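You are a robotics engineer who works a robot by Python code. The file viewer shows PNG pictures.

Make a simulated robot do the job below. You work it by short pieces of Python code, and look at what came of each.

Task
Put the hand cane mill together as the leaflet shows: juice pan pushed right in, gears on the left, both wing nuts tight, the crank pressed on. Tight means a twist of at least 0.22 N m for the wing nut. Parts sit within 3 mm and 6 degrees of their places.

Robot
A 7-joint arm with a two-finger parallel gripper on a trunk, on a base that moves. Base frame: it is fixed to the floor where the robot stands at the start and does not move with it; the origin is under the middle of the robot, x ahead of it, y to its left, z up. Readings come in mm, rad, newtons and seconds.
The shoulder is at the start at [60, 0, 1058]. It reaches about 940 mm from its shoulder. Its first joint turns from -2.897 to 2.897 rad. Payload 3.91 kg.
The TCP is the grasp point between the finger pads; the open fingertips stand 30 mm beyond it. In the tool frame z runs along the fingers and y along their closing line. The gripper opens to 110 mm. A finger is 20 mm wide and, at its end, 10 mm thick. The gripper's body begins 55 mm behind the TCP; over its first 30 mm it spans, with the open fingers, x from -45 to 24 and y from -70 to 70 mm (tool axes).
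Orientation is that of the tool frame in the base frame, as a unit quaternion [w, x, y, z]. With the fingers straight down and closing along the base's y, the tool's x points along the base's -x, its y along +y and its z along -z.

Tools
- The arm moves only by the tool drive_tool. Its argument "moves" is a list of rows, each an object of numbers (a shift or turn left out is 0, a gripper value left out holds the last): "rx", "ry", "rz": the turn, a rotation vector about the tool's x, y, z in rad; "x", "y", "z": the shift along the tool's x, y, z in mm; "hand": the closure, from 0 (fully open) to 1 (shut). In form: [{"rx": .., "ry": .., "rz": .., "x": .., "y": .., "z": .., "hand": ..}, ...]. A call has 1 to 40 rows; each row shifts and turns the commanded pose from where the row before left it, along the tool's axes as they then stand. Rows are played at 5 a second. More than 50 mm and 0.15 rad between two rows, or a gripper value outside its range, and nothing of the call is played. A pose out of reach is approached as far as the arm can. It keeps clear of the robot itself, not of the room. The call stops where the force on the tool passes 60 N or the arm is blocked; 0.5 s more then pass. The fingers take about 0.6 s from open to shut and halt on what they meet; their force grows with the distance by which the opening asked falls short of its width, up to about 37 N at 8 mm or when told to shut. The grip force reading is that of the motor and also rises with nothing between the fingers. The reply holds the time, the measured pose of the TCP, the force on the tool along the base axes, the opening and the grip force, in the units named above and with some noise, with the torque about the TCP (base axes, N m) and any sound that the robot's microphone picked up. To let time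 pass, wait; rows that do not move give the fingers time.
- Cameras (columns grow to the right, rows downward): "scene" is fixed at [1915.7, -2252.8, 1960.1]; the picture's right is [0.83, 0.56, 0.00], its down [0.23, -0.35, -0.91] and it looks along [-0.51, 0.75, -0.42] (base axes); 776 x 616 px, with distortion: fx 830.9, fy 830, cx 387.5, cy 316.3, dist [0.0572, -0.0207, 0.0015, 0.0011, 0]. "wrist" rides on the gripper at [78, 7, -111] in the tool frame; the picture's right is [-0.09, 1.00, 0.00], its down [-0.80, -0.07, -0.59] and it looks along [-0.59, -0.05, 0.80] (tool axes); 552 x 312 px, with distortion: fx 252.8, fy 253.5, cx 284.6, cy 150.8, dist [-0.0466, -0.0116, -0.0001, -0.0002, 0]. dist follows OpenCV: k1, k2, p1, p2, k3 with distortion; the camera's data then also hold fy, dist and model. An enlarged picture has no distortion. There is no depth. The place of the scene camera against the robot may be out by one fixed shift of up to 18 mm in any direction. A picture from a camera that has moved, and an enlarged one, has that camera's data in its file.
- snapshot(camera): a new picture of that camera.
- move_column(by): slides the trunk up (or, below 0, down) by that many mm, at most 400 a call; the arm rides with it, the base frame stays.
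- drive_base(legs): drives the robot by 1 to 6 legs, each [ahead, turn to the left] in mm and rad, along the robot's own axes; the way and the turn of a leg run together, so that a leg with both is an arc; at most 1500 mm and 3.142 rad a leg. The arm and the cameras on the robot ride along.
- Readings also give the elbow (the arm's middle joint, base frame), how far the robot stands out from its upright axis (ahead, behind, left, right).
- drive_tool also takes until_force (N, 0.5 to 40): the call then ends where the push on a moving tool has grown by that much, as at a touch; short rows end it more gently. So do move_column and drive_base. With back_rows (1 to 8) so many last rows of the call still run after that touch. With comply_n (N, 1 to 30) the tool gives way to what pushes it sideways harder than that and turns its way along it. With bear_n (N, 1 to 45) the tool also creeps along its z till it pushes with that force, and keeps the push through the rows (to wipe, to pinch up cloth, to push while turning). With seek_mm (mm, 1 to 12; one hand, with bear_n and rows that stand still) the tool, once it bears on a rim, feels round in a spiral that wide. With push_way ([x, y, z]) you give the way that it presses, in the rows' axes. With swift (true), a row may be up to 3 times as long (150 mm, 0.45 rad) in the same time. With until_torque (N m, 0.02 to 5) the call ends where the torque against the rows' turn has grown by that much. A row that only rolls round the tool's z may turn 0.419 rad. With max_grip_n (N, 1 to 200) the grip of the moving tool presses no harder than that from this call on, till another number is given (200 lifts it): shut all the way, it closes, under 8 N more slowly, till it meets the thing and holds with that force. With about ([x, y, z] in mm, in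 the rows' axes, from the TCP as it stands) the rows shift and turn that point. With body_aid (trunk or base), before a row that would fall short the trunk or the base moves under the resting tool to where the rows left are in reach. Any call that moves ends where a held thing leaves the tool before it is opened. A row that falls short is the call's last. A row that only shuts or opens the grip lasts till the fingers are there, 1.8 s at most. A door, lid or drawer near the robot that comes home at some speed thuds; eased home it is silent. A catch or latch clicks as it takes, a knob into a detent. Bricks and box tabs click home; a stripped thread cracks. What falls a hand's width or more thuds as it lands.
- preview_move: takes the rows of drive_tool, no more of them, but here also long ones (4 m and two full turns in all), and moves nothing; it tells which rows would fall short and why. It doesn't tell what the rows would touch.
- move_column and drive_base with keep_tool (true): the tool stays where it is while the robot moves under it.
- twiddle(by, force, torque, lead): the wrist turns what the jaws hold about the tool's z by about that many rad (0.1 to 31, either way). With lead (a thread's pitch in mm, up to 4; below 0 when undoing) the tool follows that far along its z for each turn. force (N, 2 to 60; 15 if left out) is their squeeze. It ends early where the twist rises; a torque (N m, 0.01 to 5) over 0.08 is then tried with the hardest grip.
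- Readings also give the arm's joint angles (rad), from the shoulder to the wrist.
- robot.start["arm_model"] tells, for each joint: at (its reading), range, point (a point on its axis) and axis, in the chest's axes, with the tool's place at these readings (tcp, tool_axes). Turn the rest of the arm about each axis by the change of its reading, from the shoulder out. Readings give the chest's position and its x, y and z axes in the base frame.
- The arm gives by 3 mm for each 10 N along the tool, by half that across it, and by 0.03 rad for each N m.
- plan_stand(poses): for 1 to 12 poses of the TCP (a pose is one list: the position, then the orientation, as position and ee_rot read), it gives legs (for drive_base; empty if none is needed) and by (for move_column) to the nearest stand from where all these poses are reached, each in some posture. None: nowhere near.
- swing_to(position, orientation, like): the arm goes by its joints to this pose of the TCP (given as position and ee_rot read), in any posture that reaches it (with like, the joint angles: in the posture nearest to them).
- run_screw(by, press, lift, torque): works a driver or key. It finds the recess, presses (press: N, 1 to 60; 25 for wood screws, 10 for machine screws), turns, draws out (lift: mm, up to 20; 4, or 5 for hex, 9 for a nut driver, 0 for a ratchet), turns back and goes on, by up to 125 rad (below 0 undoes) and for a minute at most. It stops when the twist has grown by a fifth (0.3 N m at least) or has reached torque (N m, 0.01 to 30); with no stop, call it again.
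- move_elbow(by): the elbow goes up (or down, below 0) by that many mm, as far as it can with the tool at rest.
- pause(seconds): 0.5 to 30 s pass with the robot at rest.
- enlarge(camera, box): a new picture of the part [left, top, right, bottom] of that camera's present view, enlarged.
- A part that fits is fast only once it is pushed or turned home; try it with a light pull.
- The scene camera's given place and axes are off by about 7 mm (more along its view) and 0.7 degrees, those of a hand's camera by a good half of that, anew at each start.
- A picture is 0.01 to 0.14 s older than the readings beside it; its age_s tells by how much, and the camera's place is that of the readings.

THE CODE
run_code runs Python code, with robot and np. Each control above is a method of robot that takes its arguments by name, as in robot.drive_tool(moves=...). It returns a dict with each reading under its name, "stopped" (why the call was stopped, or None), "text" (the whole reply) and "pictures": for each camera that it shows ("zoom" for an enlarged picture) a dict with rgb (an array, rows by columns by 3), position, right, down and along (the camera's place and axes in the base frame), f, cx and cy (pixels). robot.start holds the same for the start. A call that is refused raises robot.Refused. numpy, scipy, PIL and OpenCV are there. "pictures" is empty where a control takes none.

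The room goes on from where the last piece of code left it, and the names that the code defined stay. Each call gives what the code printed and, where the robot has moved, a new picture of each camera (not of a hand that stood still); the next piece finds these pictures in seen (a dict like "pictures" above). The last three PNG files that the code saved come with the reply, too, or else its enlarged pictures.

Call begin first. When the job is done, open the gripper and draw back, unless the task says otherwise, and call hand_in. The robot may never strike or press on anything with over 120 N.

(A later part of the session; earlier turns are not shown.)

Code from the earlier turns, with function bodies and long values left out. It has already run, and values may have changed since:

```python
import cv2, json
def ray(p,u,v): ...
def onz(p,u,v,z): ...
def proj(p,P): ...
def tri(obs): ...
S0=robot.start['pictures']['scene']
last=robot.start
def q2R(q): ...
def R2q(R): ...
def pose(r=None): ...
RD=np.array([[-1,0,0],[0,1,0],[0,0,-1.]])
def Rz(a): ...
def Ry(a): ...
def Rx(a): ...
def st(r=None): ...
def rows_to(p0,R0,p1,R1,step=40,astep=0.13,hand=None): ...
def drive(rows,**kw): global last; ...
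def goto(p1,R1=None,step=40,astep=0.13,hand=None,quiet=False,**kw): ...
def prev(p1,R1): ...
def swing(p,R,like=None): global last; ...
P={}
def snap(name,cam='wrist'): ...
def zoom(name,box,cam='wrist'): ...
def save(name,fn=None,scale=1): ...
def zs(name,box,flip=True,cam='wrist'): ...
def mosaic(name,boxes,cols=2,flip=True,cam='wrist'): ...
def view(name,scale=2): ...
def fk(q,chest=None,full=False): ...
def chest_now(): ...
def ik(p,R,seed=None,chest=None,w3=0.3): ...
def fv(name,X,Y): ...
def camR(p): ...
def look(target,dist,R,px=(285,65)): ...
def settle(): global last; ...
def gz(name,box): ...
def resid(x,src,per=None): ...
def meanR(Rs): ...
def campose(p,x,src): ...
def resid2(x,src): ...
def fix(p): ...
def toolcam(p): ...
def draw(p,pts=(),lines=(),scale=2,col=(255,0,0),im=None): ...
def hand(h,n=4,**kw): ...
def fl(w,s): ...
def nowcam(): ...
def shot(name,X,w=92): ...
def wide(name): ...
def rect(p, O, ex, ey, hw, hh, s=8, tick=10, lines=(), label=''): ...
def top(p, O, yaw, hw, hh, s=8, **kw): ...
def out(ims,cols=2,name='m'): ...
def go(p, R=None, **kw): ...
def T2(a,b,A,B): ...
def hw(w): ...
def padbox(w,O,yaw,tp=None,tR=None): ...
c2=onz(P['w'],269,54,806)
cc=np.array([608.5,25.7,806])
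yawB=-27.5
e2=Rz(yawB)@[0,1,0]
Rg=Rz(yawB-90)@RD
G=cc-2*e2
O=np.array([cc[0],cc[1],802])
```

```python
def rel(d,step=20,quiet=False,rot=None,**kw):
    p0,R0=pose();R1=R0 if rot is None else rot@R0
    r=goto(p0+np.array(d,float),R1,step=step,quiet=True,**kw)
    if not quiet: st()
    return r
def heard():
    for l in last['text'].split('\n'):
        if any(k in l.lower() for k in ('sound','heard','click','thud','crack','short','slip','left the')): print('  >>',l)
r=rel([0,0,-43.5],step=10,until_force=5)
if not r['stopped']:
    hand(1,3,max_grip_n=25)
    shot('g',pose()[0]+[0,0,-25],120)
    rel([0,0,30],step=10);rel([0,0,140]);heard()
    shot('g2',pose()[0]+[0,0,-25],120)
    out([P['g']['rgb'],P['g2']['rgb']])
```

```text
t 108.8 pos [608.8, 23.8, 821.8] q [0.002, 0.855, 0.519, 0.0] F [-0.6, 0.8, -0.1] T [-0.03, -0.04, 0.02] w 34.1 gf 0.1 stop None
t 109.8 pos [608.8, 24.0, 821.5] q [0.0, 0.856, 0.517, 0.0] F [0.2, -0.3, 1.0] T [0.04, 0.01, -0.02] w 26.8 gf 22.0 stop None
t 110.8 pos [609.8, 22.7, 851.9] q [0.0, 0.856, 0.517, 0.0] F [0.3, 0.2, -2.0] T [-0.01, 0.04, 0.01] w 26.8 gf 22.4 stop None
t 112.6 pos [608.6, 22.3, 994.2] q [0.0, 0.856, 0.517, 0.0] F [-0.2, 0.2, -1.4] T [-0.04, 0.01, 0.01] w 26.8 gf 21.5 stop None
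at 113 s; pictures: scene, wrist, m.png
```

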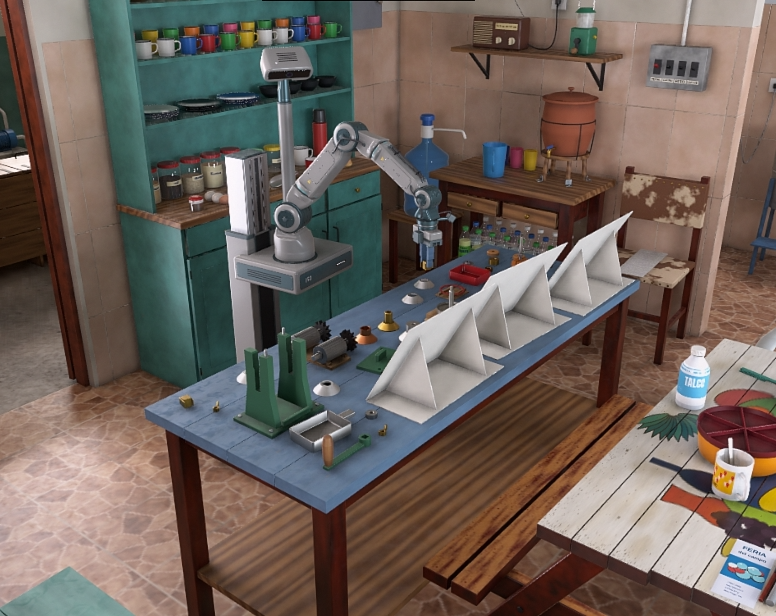

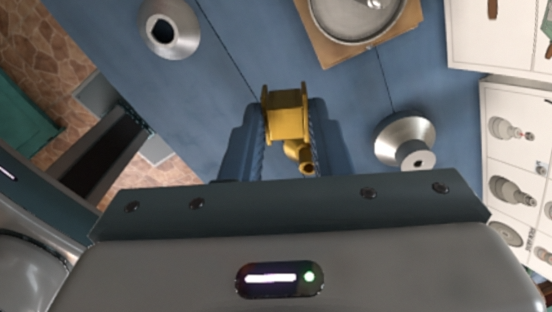

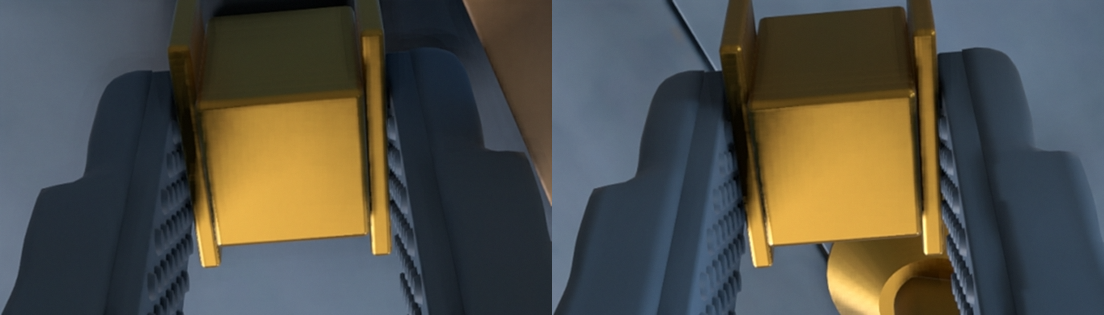

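```python
TY=-5.8
Rt=Rz(TY)@RD
go([560,0,1050],Rg)
go([440,-200,1000],Rt)
print(last['joint angles'])
wide('w')
W0=robot.start['pictures']['wrist']
for z in (150,200,250,300): print(z,onz(W0,203,116,z),onz(W0,375,121,z),onz(S0,199,571,z))
print(onz(W0,203,97,0),onz(W0,328,88,200),onz(W0,328,88,250))
print(tri([(W0,330,87),fv('v6',435,385)]))
out([top(P['w'],[440,-200,780],TY,200,120,3,tick=20)])
```

```text
t 114.0 pos [563.0, 1.0, 1049.7] q [0.0, 0.853, 0.521, -0.001] F [0.3, 0.6, -1.7] T [0.0, 0.0, 0.01] w 26.8 gf 22.5 stop None
t 118.0 pos [440.4, -200.0, 1000.7] q [0.0, 0.053, 0.999, -0.004] F [0.0, 0.1, -1.6] T [-0.02, -0.01, 0.0] w 26.8 gf 21.6 stop None
[0.407, 0.286, -0.086, 2.018, 0.023, 0.836, -0.4]
150 [ 360.748 -828.315  150.   ] [464.92   38.101 150.   ] [ 294.743 -891.757  150.   ]
200 [ 335.162 -807.696  200.   ] [434.686  20.07  200.   ] [ 339.518 -929.353  200.   ]
250 [ 309.575 -787.076  250.   ] [404.452   2.038 250.   ] [ 384.293 -966.949  250.   ]
300 [ 283.989 -766.456  300.   ] [374.218 -15.994 300.   ] [  429.069 -1004.545   300.   ]
[ 323.316 -858.215    0.   ] [ 246.077 -211.461  200.   ] [ 224.65  -218.682  250.   ]
(array([ 236.554, -216.293,  211.332]), array([11.823, 11.823]))
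at 118 s; pictures: scene, wrist, m.png
```

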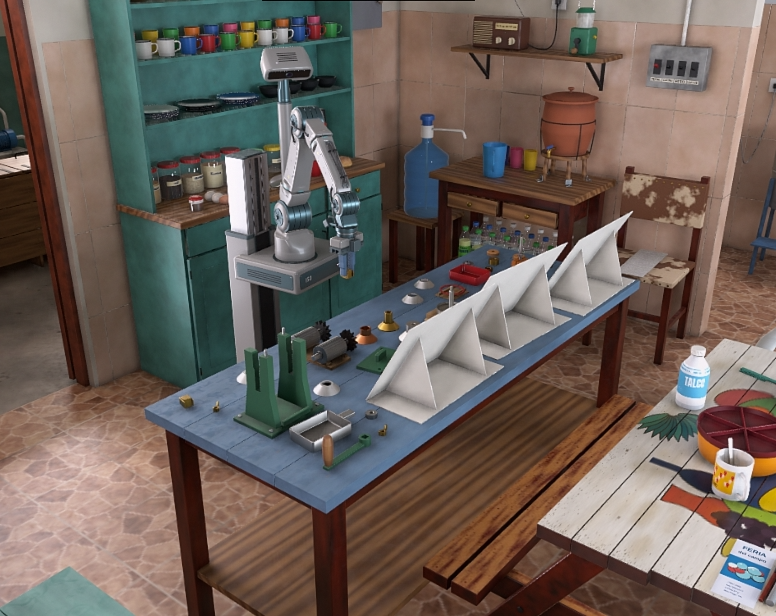

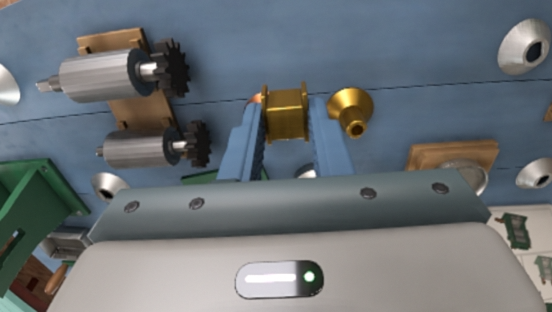

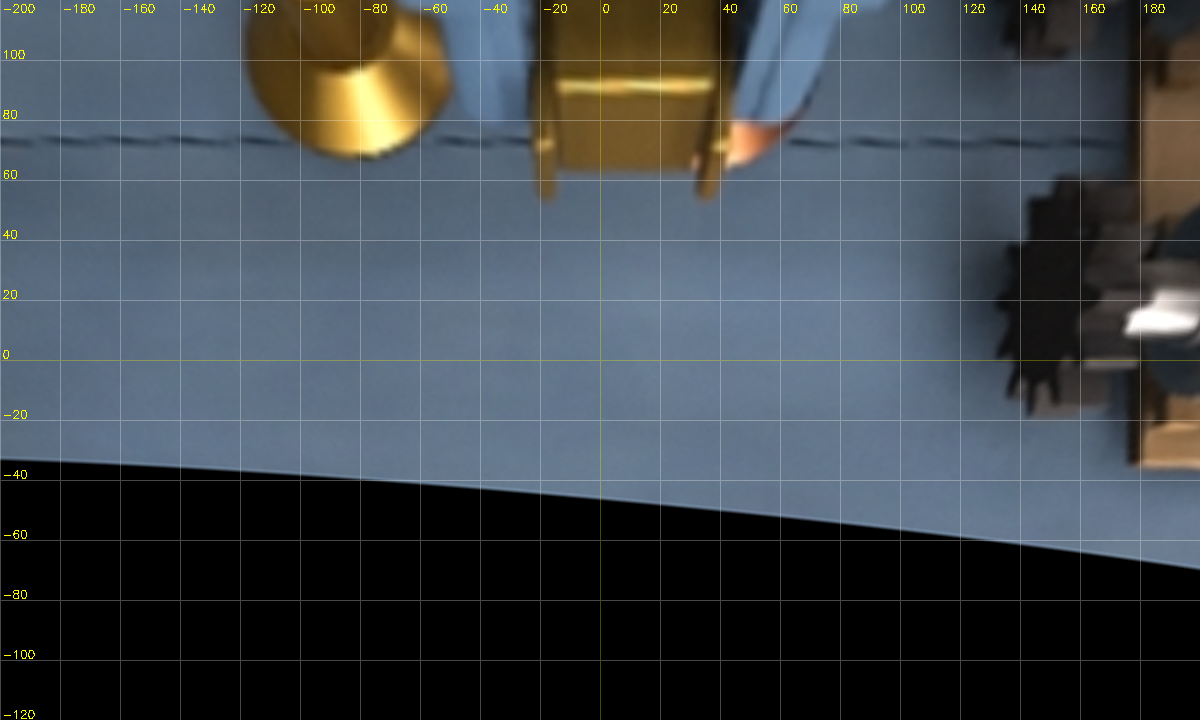

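```python
go([445,-215,840],Rt)
r=rel([0,0,-24],step=2,until_force=3);heard()
hand(hw(45),3)
rel([0,0,120])
shot('g',[445,-215,800],120);out([top(P['g'],[445,-215,806],TY,40,40,8)])
```

```text
t 120.1 pos [443.4, -215.5, 840.0] q [-0.002, 0.049, 0.999, 0.003] F [-0.3, -1.4, -1.3] T [-0.02, 0.01, -0.03] w 26.8 gf 22.2 stop None
t 122.8 pos [443.2, -213.6, 821.9] q [-0.002, 0.049, 0.999, 0.002] F [0.0, -0.6, 1.2] T [-0.01, 0.0, 0.01] w 26.8 gf 22.2 stop stopped in row 11: the force on the tool changed by as much as was asked; the commanded pose now lies on the row's line, as far along as the tool got
t 122.8 pos [443.2, -213.6, 821.9] q [-0.002, 0.049, 0.999, 0.002] F [0.0, -0.6, 1.2] T [-0.01, 0.0, 0.01] w 26.8 gf 22.2 stop stopped in row 11: the force on the tool changed by as much as was asked; the commanded pose now lies on the row's line, as far along as the tool got
t 123.8 pos [443.3, -213.6, 821.7] q [-0.002, 0.049, 0.999, 0.002] F [0.2, -0.6, 1.1] T [-0.02, 0.0, 0.0] w 44.8 gf 0.0 stop None
t 125.5 pos [440.5, -214.1, 943.9] q [-0.002, 0.049, 0.999, 0.002] F [0.1, -0.6, -0.2] T [-0.02, -0.01, -0.01] w 44.8 gf 0.1 stop None
at 125 s; pictures: scene, wrist, m.png
```

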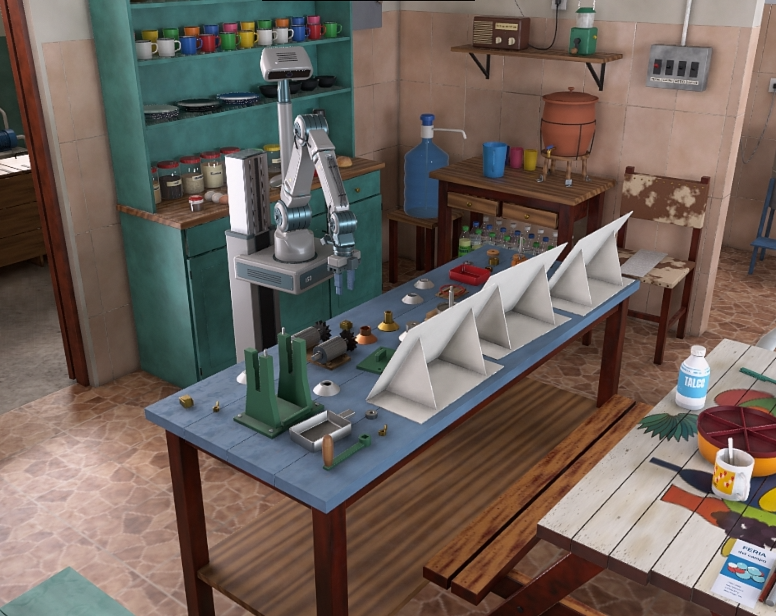

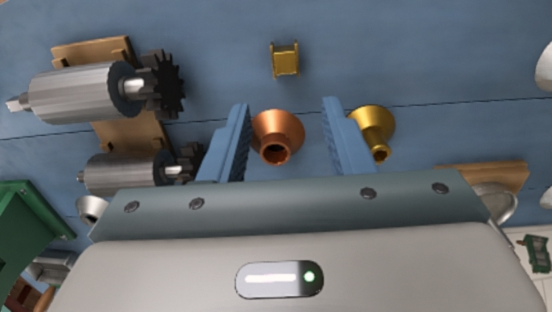

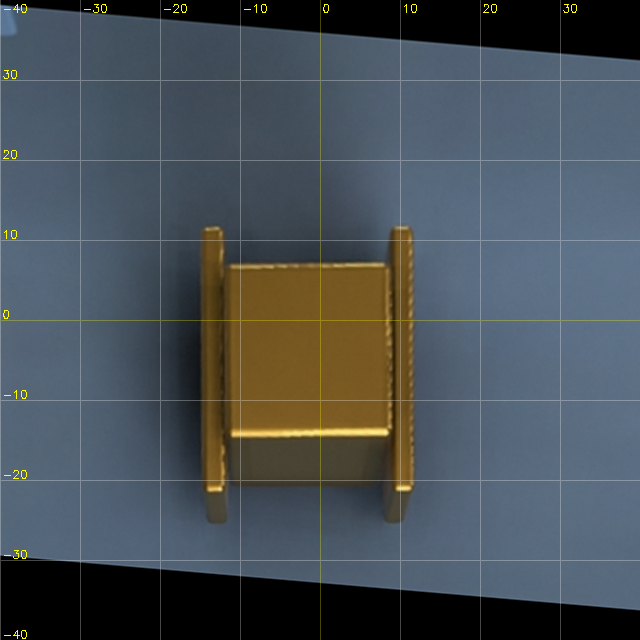

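```python
U=Rz(TY)@[1,0,0];V=Rz(TY)@[0,1,0];Z=np.array([0,0,1.])
def W(u,v,z): return u*U+v*V+z*Z
def uv(X): X=np.array(X,float);return np.array([X@U,X@V,X[2]])
go([400,-100,1170],RD,hand=0)
def base(legs,**kw):
    global last
    last=robot.drive_base(legs=[[float(a),float(b)] for a,b in legs],**kw);st();b=last['robot x, y, heading'];print('base',b,uv([b[0],b[1],0]),np.degrees(b[2])-TY,'chest',uv(last['chest position']))
base([[-80,0],[0,np.radians(-95.8)]])
base([[612,0],[0,np.radians(90)]])
```

```text
t 128.1 pos [402.0, -99.4, 1171.8] q [-0.006, -0.003, 1.0, 0.0] F [0.5, -0.5, -0.2] T [-0.01, 0.02, -0.02] w 109.5 gf 0.1 stop None
t 133.1 pos [-231.3, -386.5, 1171.7] q [-0.002, 0.748, 0.664, 0.004] F [0.1, -1.2, -0.3] T [-0.02, 0.02, -0.03] w 109.5 gf 0.1 stop None
base [-81.2, 0.4, -1.694] [-80.825  -7.808   0.   ] -91.25905049516146 chest [ -79.073   -8.233 1058.2  ]
t 140.1 pos [219.4, -768.3, 1171.5] q [-0.004, 0.09, 0.996, 0.0] F [0.1, -0.7, 0.3] T [-0.01, 0.0, 0.01] w 109.5 gf 0.1 stop None
base [-158.6, -600.2, -0.183] [ -97.134 -613.155    0.   ] -4.6851276508940645 chest [ -97.338 -610.16  1058.2  ]
at 140 s; pictures: scene, wrist
```

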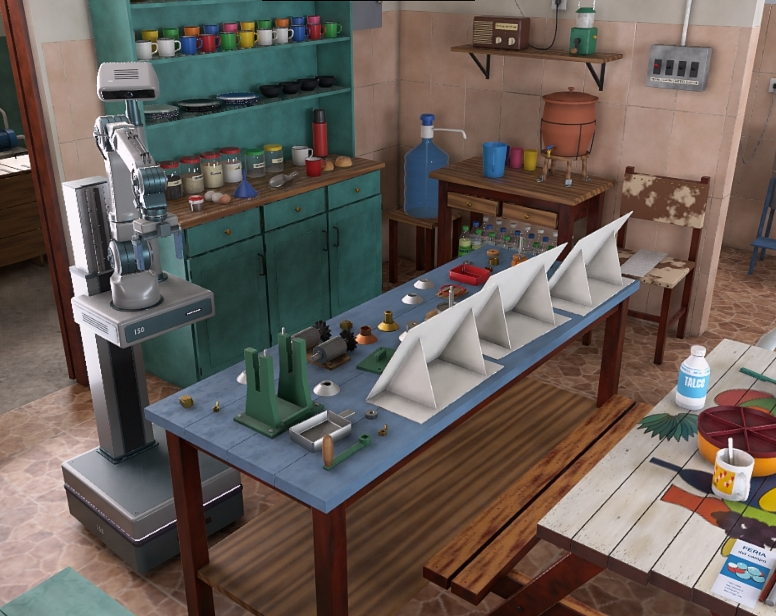

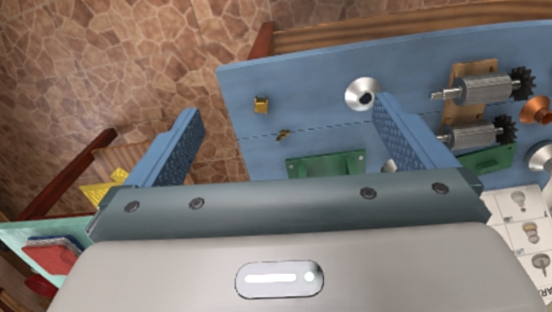

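```python
wide('w')
print('leg foot',uv(onz(P['w'],243,58,0)),'shelf',uv(onz(P['w'],275,30,200)),uv(onz(P['w'],275,30,250)),'table corner',uv(onz(P['w'],217,66,780)))
base([[0,np.radians(4.7)]])
base([[200,0]],until_force=15)
print(last['joint angles'],last['stands out'])
```

```text
leg foot [ 544.096 -996.173    0.   ] shelf [ 408.415 -801.421  200.   ] [ 399.76  -798.133  250.   ] table corner [ 353.986 -889.835  780.   ]
t 141.4 pos [231.5, -735.9, 1171.4] q [-0.004, 0.046, 0.999, 0.001] F [-0.1, -0.2, -0.4] T [-0.03, 0.0, 0.02] w 109.5 gf 0.1 stop None
base [-155.5, -598.2, -0.101] [ -94.252 -610.852    0.   ] 0.013126269178684424 chest [ -97.328 -610.26  1058.2  ]
t 145.8 pos [430.6, -758.6, 1170.3] q [-0.005, 0.049, 0.999, 0.0] F [-0.1, -0.1, -0.2] T [0.02, -0.02, -0.01] w 109.5 gf 0.0 stop None
base [42.0, -617.9, -0.104] [ 104.228 -610.492    0.   ] -0.1587610693605619 chest [ 102.553 -608.853 1055.5  ]
[0.295, -0.068, 0.01, 1.927, -0.002, 1.293, -0.288] [453.0, 257.0, 258.0, 258.0]
at 146 s; pictures: scene, wrist
```

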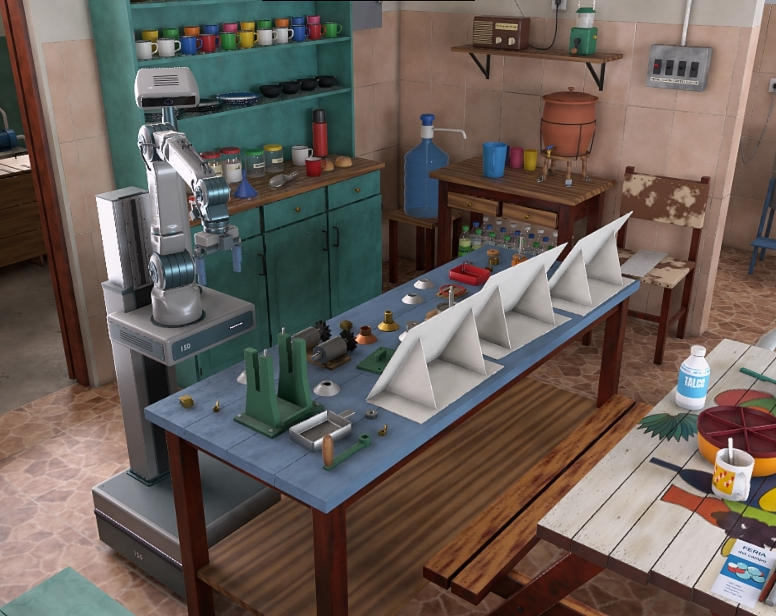

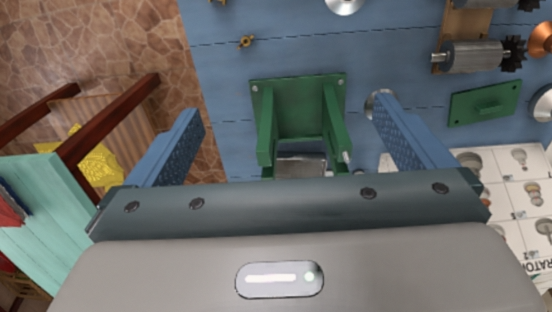

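```python
FT=W(673,-688,975)
ims=[]
for i,(yaw,el,dist) in enumerate([(0,-18,270),(0,20,290),(60,15,290),(-60,15,290)]):
    R=Rz(TY+yaw)@Ry(-el)@RD;pp=look(FT,dist,R);print(uv(pp))
    goto(pp,R,quiet=True);settle();ims.append(shot(f'F{i}',FT,170)['rgb'])
print(last['joint angles'])
out([cv2.resize(i,None,fx=1.5,fy=1.5,interpolation=cv2.INTER_CUBIC) for i in ims])
```

```text
[ 714.508 -688.192 1114.954]
[ 607.317 -687.68  1126.66 ]
[ 646.616 -733.059 1131.807]
[ 647.17  -642.621 1131.807]
[-0.122, 0.218, -0.108, 1.726, -0.236, 1.08, 1.162]
at 157 s; pictures: scene, wrist, m.png
```

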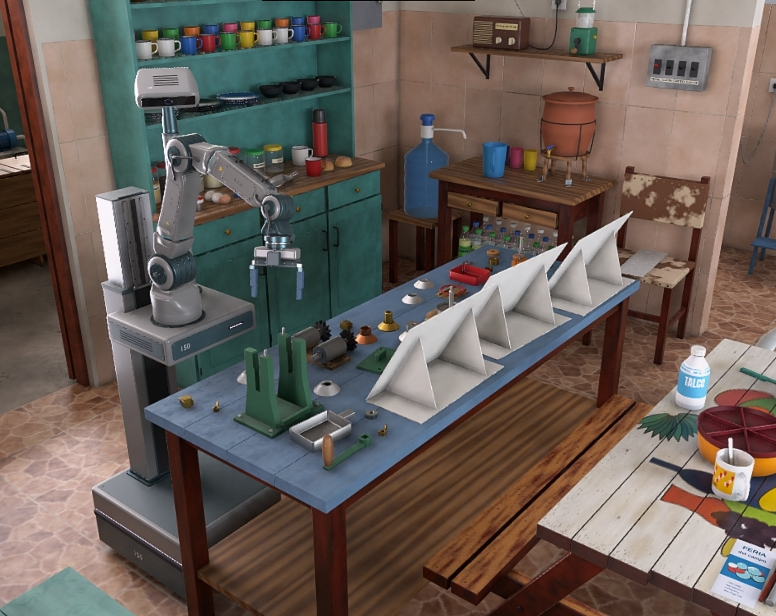

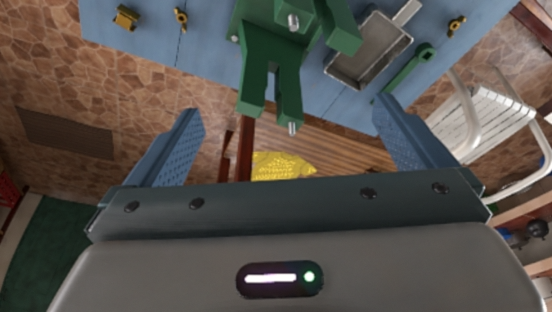

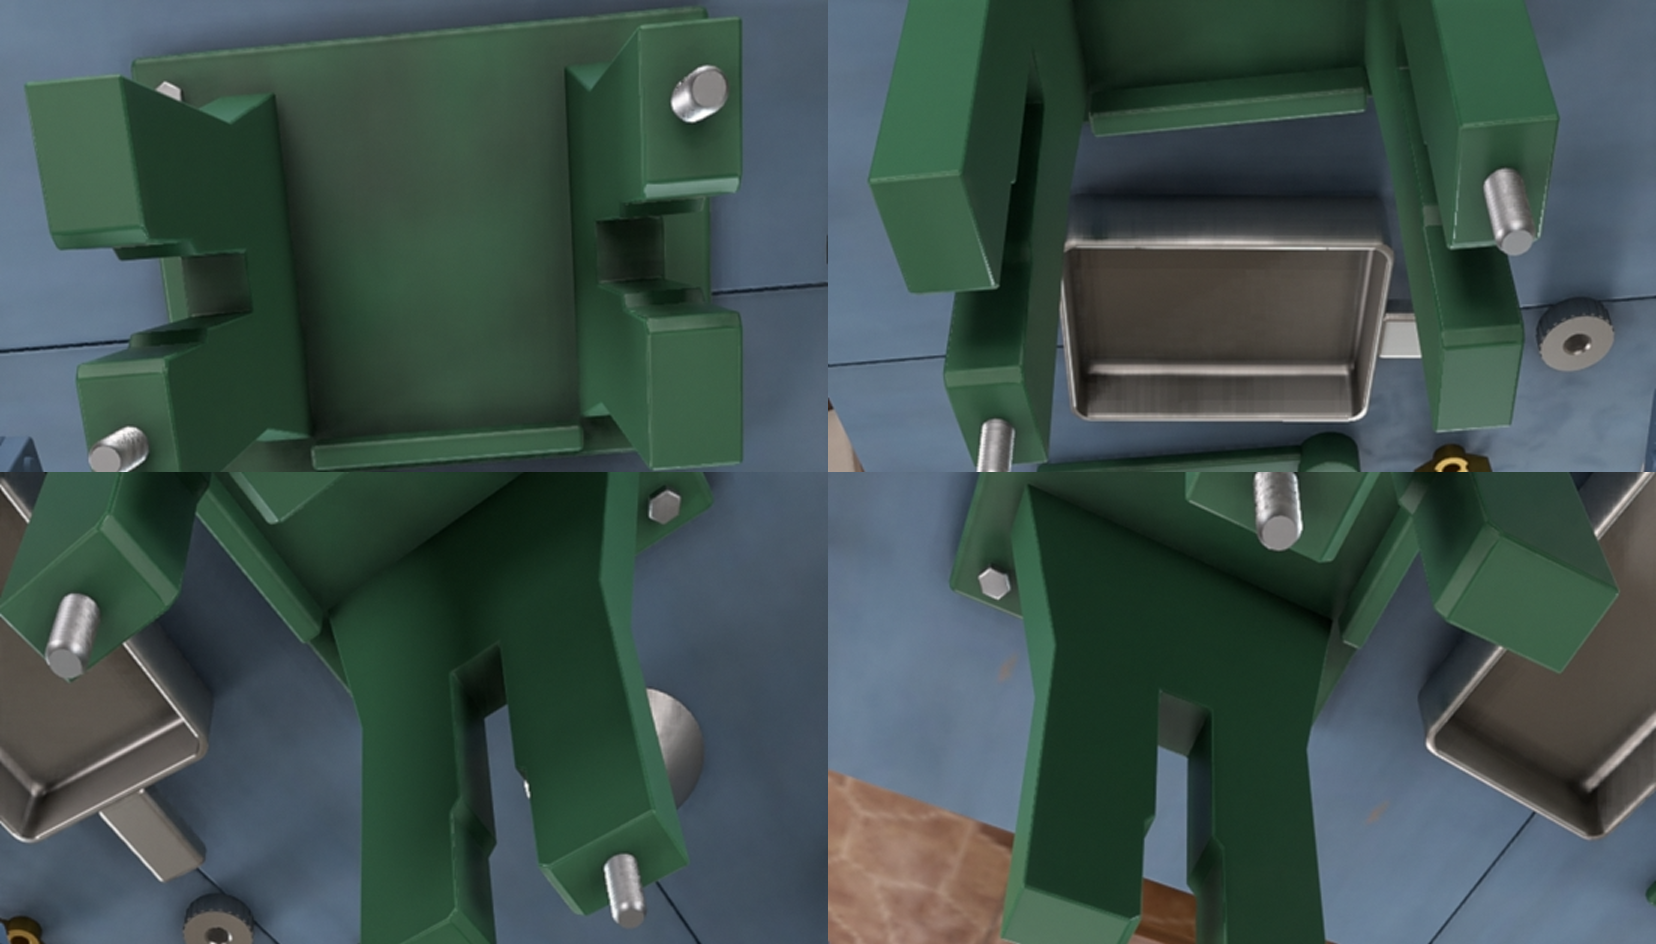

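```python
def mz(pre,X,Y,sc=1.5,cols=2):
    w=int(552*sc);h=int(315*sc);i=int(Y//h)*cols+int(X//w)
    return (P[f'{pre}{i}'],(X%w+0.5)/sc-0.5,(Y%h+0.5)/sc-0.5)
def TM(pre,d,sc=1.5):
    o={}
    for k,v in d.items():
        X,e=tri([mz(pre,*a,sc=sc) for a in v]);o[k]=uv(X);print(k,o[k].round(1),e.round(1))
    return o
FP=TM('F',dict(studL=[(706,87),(1517,241),(628,917),(1277,532)],studR=[(108,458),(65,661)],
 Lof=[(741,18),(1558,118),(688,862)],Lif=[(640,26),(1460,126),(649,812)],Rof=[(27,84),(870,181)],Rif=[(121,76),(961,176),(1026,888)],
 Lor=[(742,463),(1511,425),(1617,593)],Lir=[(652,469),(1438,432),(1563,671)],
 sLf=[(597,220),(501,643)],sLr=[(598,283),(452,671)],sRf=[(246,252),(1159,688)],sRr=[(251,311),(1211,709)],
 bRf=[(275,95),(1029,485)],bRr=[(311,431),(1334,624)],bLr=[(582,417),(328,613)],stopR=[(313,447),(1093,113)],stopL=[(582,427),(1364,89)],
 baseRf=[(134,62),(953,588)]))
```

```text
studL [ 653.5 -635.3 1010.4] [0.7 0.5 0.8 0.5]
studR [ 710.9 -753.3 1008.2] [0.9 0.9]
Lof [ 640.3 -625.6  991.5] [1.  0.6 0.6]
Lif [ 640.5 -644.5  991.5] [1.3 0.5 0.9]
Rof [ 639.8 -762.1  992.3] [0.9 0.9]
Rif [ 640.3 -743.5  992.8] [0.9 1.  0.3]
Lor [ 723.6 -625.6  992.7] [0.5 0.5 0.4]
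Lir [ 723.8 -643.8  992.7] [0.2 0.6 0.4]
sLf [ 673.6 -643.1  883.2] [0.5 0.5]
sLr [ 690.7 -643.5  882.2] [0.5 0.5]
sRf [ 673.3 -742.8  886.2] [0.5 0.5]
sRr [ 690.  -743.2  886.2] [0.2 0.2]
bRf [ 624.  -741.9  799.1] [0.1 0.1]
bRr [ 738.3 -741.8  803.2] [1.2 1.2]
bLr [ 741.8 -643.1  792.9] [0.5 0.5]
stopR [ 742.3 -741.9  808.8] [0.4 0.4]
stopL [ 742.5 -645.3  809.8] [1.1 1.1]
baseRf [ 609.9 -788.5  797.2] [0.2 0.2]
at 157 s; pictures: none, as the robot has not moved
```

```python
ims=[]
PT=W(850,-640,800)
for i,(yaw,el,dist) in enumerate([(0,5,440),(-70,10,400)]):
    R=Rz(TY+yaw)@Ry(-el)@RD;pp=look(PT,dist,R);print(uv(pp),ik(pp,R))
    goto(pp,R,quiet=True);settle();st();ims.append(shot(f'Q{i}',PT,210)['rgb'])
print(last['joint angles'])
out([top(P['Q0'],W(850,-650,815),TY,150,110,4,tick=20),top(P['Q1'],W(850,-650,815),TY,150,110,4,tick=20)],1)
out([cv2.resize(i,None,fx=1.5,fy=1.5,interpolation=cv2.INTER_CUBIC) for i in ims],name='m2')
```

```text
[ 767.936 -635.842 1101.825] (array([ 0.043,  0.58 ,  0.   ,  1.235,  0.004,  1.239, -0.046]), np.float64(1.339612520406774e-11))
t 159.9 pos [703.7, -710.2, 1101.5] q [0.041, 0.051, 0.998, -0.004] F [-0.1, 0.0, -0.2] T [-0.04, 0.01, -0.02] w 109.5 gf 0.0 stop None
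[ 822.345 -554.855 1058.121] (array([-0.137,  0.819, -0.   ,  0.942, -0.175,  1.346,  1.393]), np.float64(8.71070675035009e-12))
t 162.9 pos [760.4, -634.2, 1056.3] q [0.067, 0.611, 0.787, -0.054] F [-0.1, 0.3, 0.1] T [0.02, -0.04, -0.01] w 109.5 gf 0.2 stop None
[-0.222, 0.824, -0.187, 0.946, -0.03, 1.339, 1.323]
at 163 s; pictures: scene, wrist, m.png, m2.png
```

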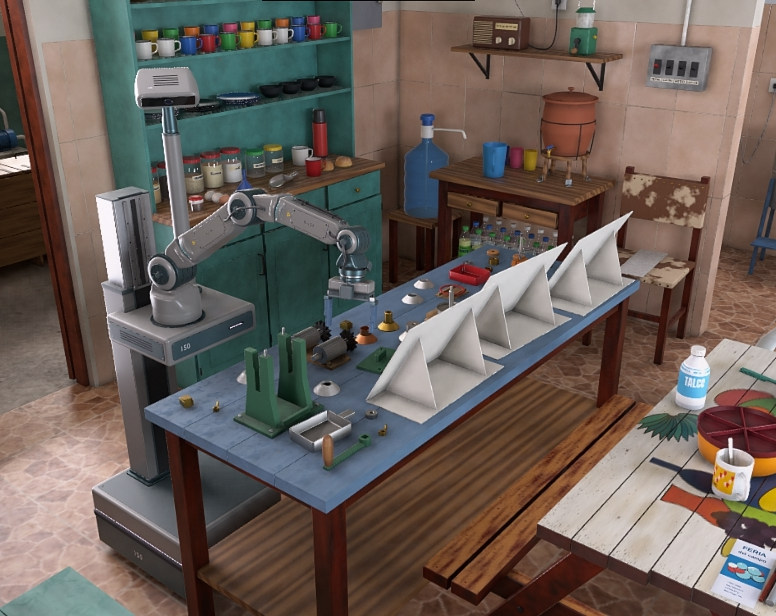

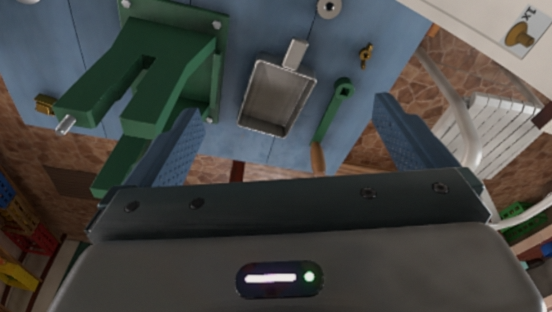

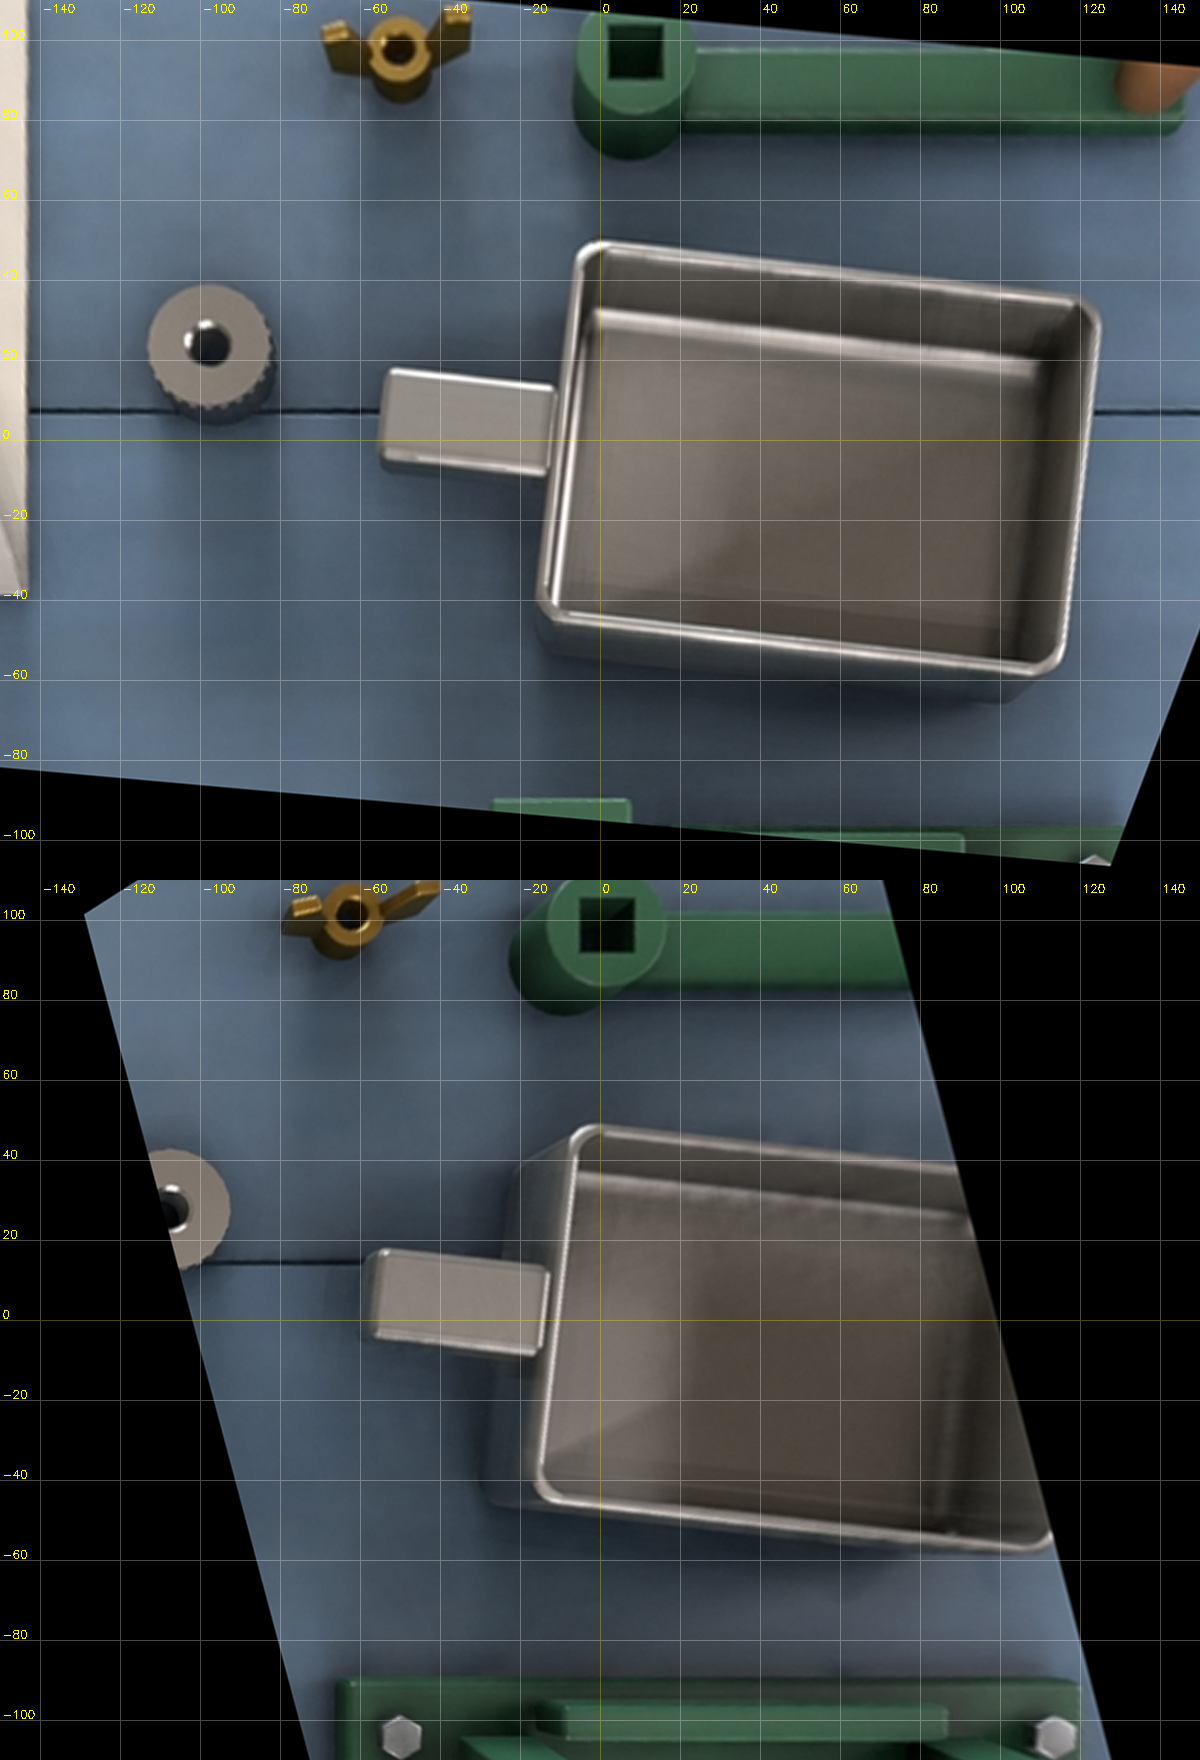

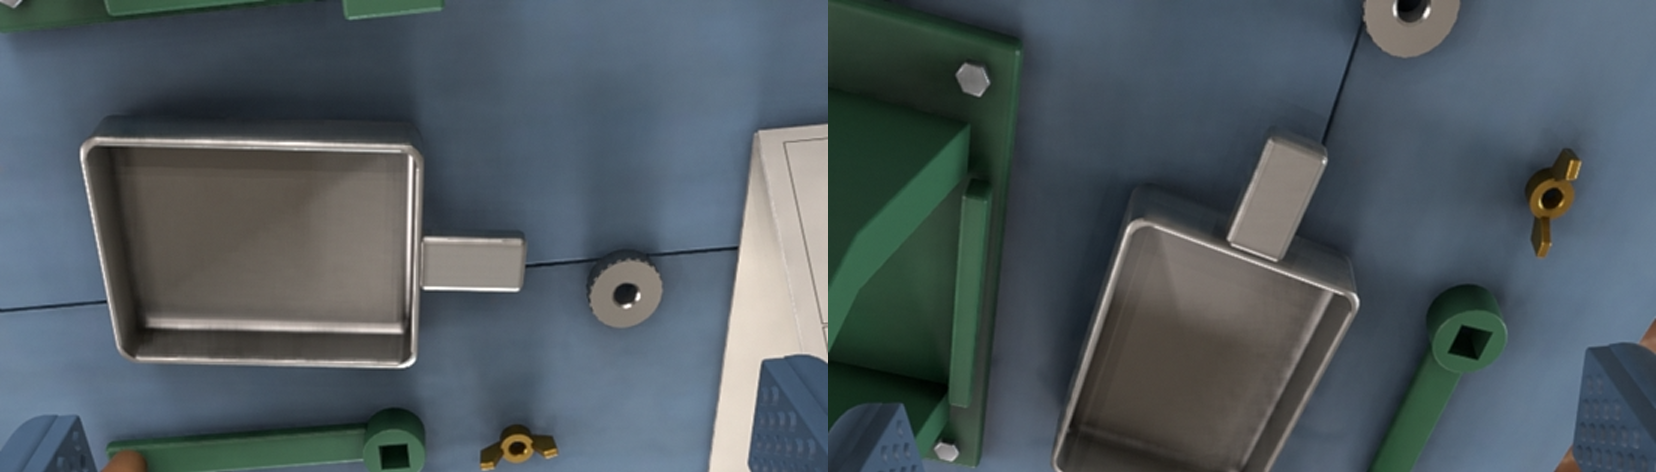

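```python
QP=TM('Q',dict(h1=[(523,238),(1272,140)],h2=[(521,289),(1325,155)],h3=[(423,237),(1229,243)],h4=[(423,289),(1278,260)],
  nut2=[(516,447),(1551,198)],hub1=[(379,445),(1463,325)],hub2=[(408,444),(1489,333)]))
H=(QP['h1']+QP['h2']+QP['h3']+QP['h4'])/4;print(H)
yawP=TY-90-6.6
Rp=Rz(yawP)@RD;eP=Rz(yawP)@[1,0,0]
Hw=W(*H)
GP=Hw+7*eP
go([GP[0],GP[1],1060],Rp,hand=hw(44))
go([GP[0],GP[1],890],Rp,step=25)
print(last['joint angles'],uv(last['elbow']))
shot('p0',Hw+10*eP,150)
out([top(P['p0'],Hw,yawP,60,50,8,lines=padbox(last['grip_width'],Hw,yawP))])
zs('s1',[200,250,420,480],False,'scene')
```

```text
h1 [ 847.3 -595.4  810.9] [0.4 0.4]
h2 [ 868.  -596.1  811.6] [0.8 0.8]
h3 [ 842.8 -636.5  811.4] [0.2 0.2]
h4 [ 863.2 -637.8  813.9] [0.8 0.8]
nut2 [ 963.8 -598.   788.9] [0.6 0.6]
hub1 [ 962.5 -667.9  775.7] [2.7 2.7]
hub2 [ 959.4 -654.3  794.2] [4.6 4.6]
[ 855.334 -616.46   811.959]
t 165.2 pos [785.7, -704.1, 1060.9] q [-0.001, 0.778, 0.628, -0.001] F [1.0, 0.6, 0.1] T [0.02, -0.01, -0.03] w 44.1 gf 0.0 stop None
t 167.8 pos [788.6, -704.0, 891.0] q [0.004, 0.781, 0.624, -0.002] F [-0.1, 0.8, 0.4] T [-0.01, -0.02, 0.0] w 44.1 gf 0.1 stop None
[-0.063, 1.105, -0.187, 0.869, 0.173, 1.175, 1.6] [ 517.044 -594.694 1195.3  ]
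s1 (616, 776, 3)
at 168 s; pictures: scene, wrist, m.png, s1.png
```

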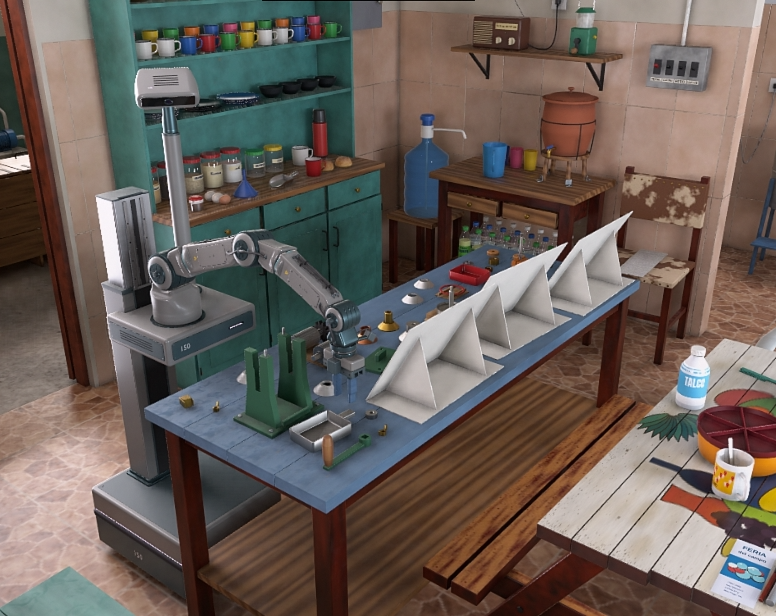

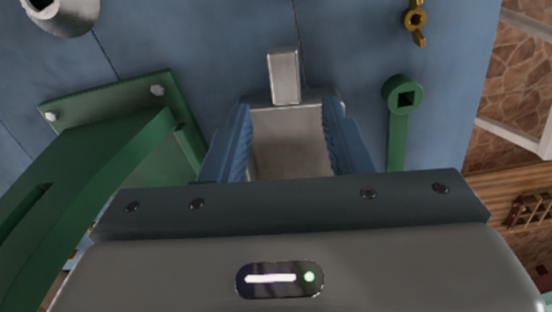

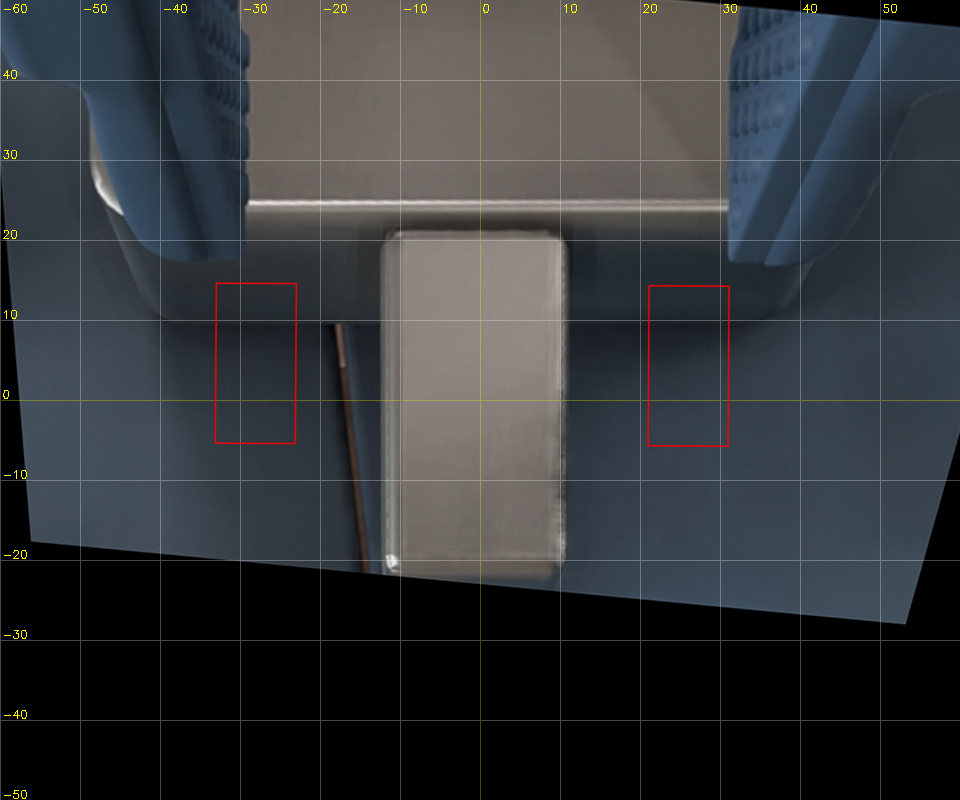

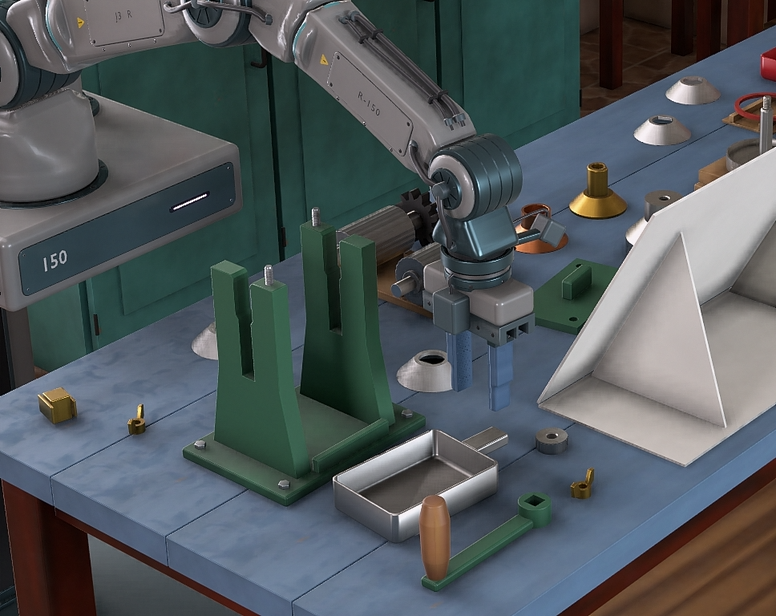

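```python
rel(4*eP+[0,0,-30])
r=rel([0,0,820-pose()[0][2]],step=10,until_force=5)
if not r['stopped']:
    hand(1,3,max_grip_n=200)
    wide('w0');shot('p1',pose()[0]+[0,0,-10]+30*eP,200)
    rel([0,0,25],step=5);settle();print(last['text'])
    shot('p2',pose()[0]+[0,0,-10]+30*eP,200)
    out([P['p1']['rgb'],P['p2']['rgb']])
    zs('s1',[260,370,400,480],False,'scene')
```

```text
t 168.7 pos [788.3, -708.8, 860.0] q [0.005, 0.781, 0.624, -0.001] F [0.0, -0.3, -0.3] T [0.01, 0.02, -0.01] w 44.1 gf 0.0 stop None
t 170.8 pos [787.8, -707.9, 821.3] q [0.005, 0.781, 0.624, -0.001] F [-0.7, 0.4, -0.2] T [-0.03, 0.02, 0.01] w 44.1 gf 0.1 stop None
t 171.7 pos [787.8, -708.3, 821.2] q [0.002, 0.781, 0.625, 0.002] F [-0.1, -0.1, -0.4] T [0.02, -0.04, -0.02] w 23.3 gf 37.3 stop None
t 173.1 pos [787.3, -708.3, 846.1] q [0.001, 0.781, 0.625, 0.002] F [0.2, 0.8, -2.3] T [0.07, 0.01, 0.0] w 23.3 gf 36.4 stop None
time: 173.6
position: [787.5, -708.3, 845.8]
ee_rot: [0.001, 0.781, 0.625, 0.002]
force: [-0.2, 0.3, -1.5]
mean force: [0.1, 0.26, -1.08]
wrist_torque: [0.09, 0.0, 0.02]
grip_width: 23.3
gripper_force: 37.3
joint angles: [-0.054, 1.162, -0.18, 0.885, 0.187, 1.103, 1.587]
elbow: [463.6, -643.9, 1174.5]
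trunk travel left (down, up): [-503.0, 107.0]
robot x, y, heading: [41.7, -617.9, -0.104]
stands out: [811.0, 257.0, 258.0, 258.0]
chest position: [40.0, -616.5, 1057.1]
chest axes: [[0.9947, -0.1027, -0.0002], [0.1027, 0.9947, -0.0001], [0.0002, 0.0, 1.0]]
s1 (616, 776, 3)
at 174 s; pictures: scene, wrist, m.png, s1.png
```

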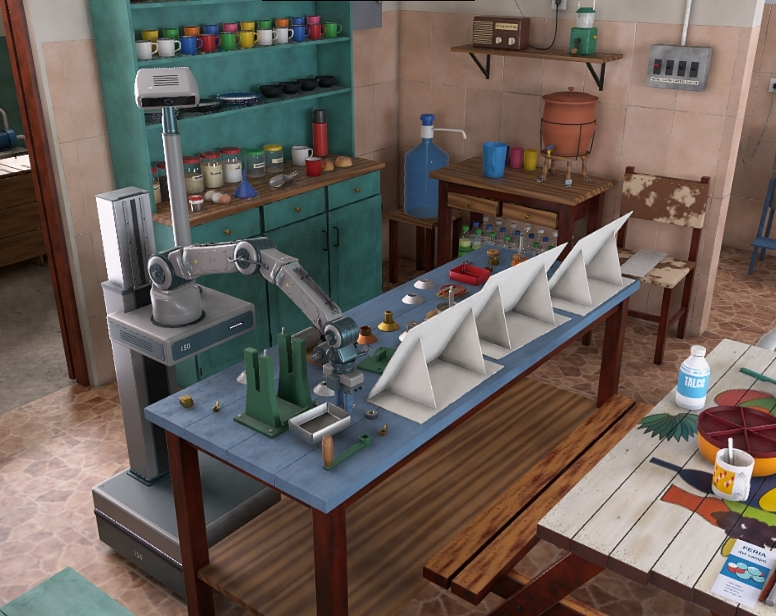

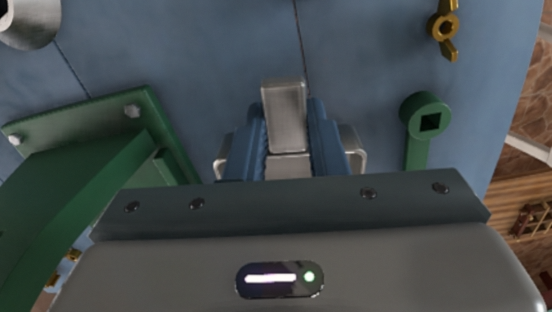

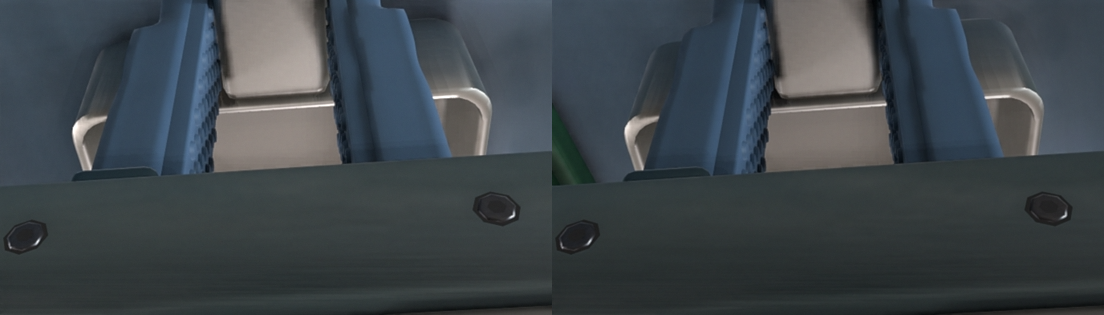

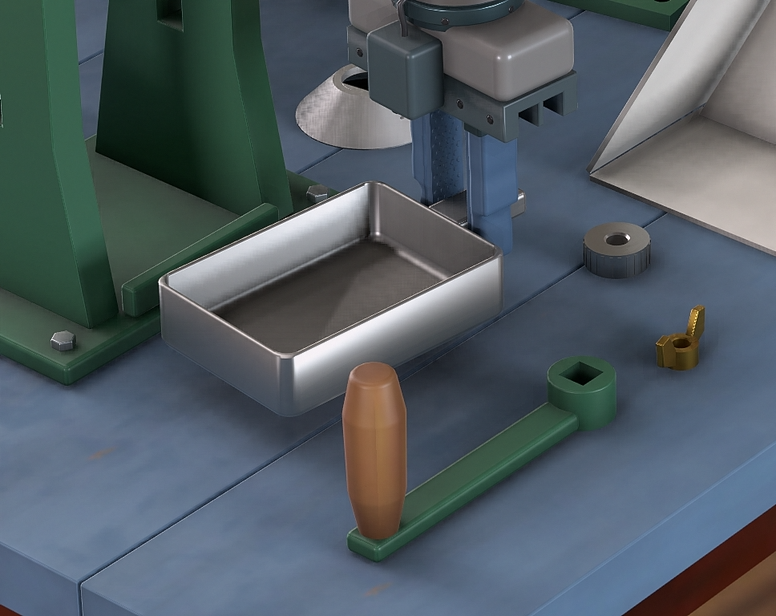

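```python
def intool(p,u,v,axis,val):
    o,d=ray(toolcam(p),u,v);return o+d*(val-o[axis])/d[axis]
print(intool(P['p2'],72,128,2,6),intool(P['p2'],492,122,2,6),intool(P['p2'],220,114,2,6),intool(P['p2'],335,103,2,6))
rel([0,0,245],step=30)
go(W(600,-660,1095),Rz(TY-45)@RD,step=25,astep=0.1)
go(W(450,-693.5,1080),Rt,step=25,astep=0.1)
print(last['joint angles'],uv(last['elbow']))
go(W(450,-693.5,900),Rt,step=25)
print(last['joint angles'],uv(last['elbow']))
zs('s1',[170,290,370,450],False,'scene')
```

```text
[-16.339 -45.581   6.   ] [-22.755  46.997   6.   ] [-15.283 -12.379   6.   ] [-14.453  12.715   6.   ]
t 175.8 pos [787.4, -707.5, 1092.9] q [0.001, 0.781, 0.625, 0.002] F [-1.7, -0.7, -1.3] T [0.09, -0.03, 0.02] w 23.3 gf 36.8 stop None
t 179.0 pos [528.6, -717.3, 1095.7] q [0.003, 0.431, 0.902, 0.0] F [-0.9, 0.6, -0.9] T [0.07, 0.04, 0.0] w 23.3 gf 36.9 stop None
t 181.2 pos [377.2, -734.6, 1079.6] q [-0.003, 0.048, 0.999, 0.001] F [0.2, 0.3, -1.3] T [0.01, 0.08, -0.03] w 23.3 gf 37.1 stop None
[0.152, -0.143, -0.115, 2.272, -0.017, 1.014, -0.264] [ 143.154 -610.76  1435.5  ]
t 183.9 pos [377.3, -734.9, 901.1] q [0.003, 0.049, 0.999, -0.003] F [0.7, 0.1, -0.4] T [0.04, 0.11, 0.02] w 23.3 gf 37.2 stop None
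[0.171, 0.251, -0.115, 2.506, 0.068, 0.38, -0.351] [ 288.978 -637.259 1415.5  ]
s1 (616, 776, 3)
at 184 s; pictures: scene, wrist, s1.png
```

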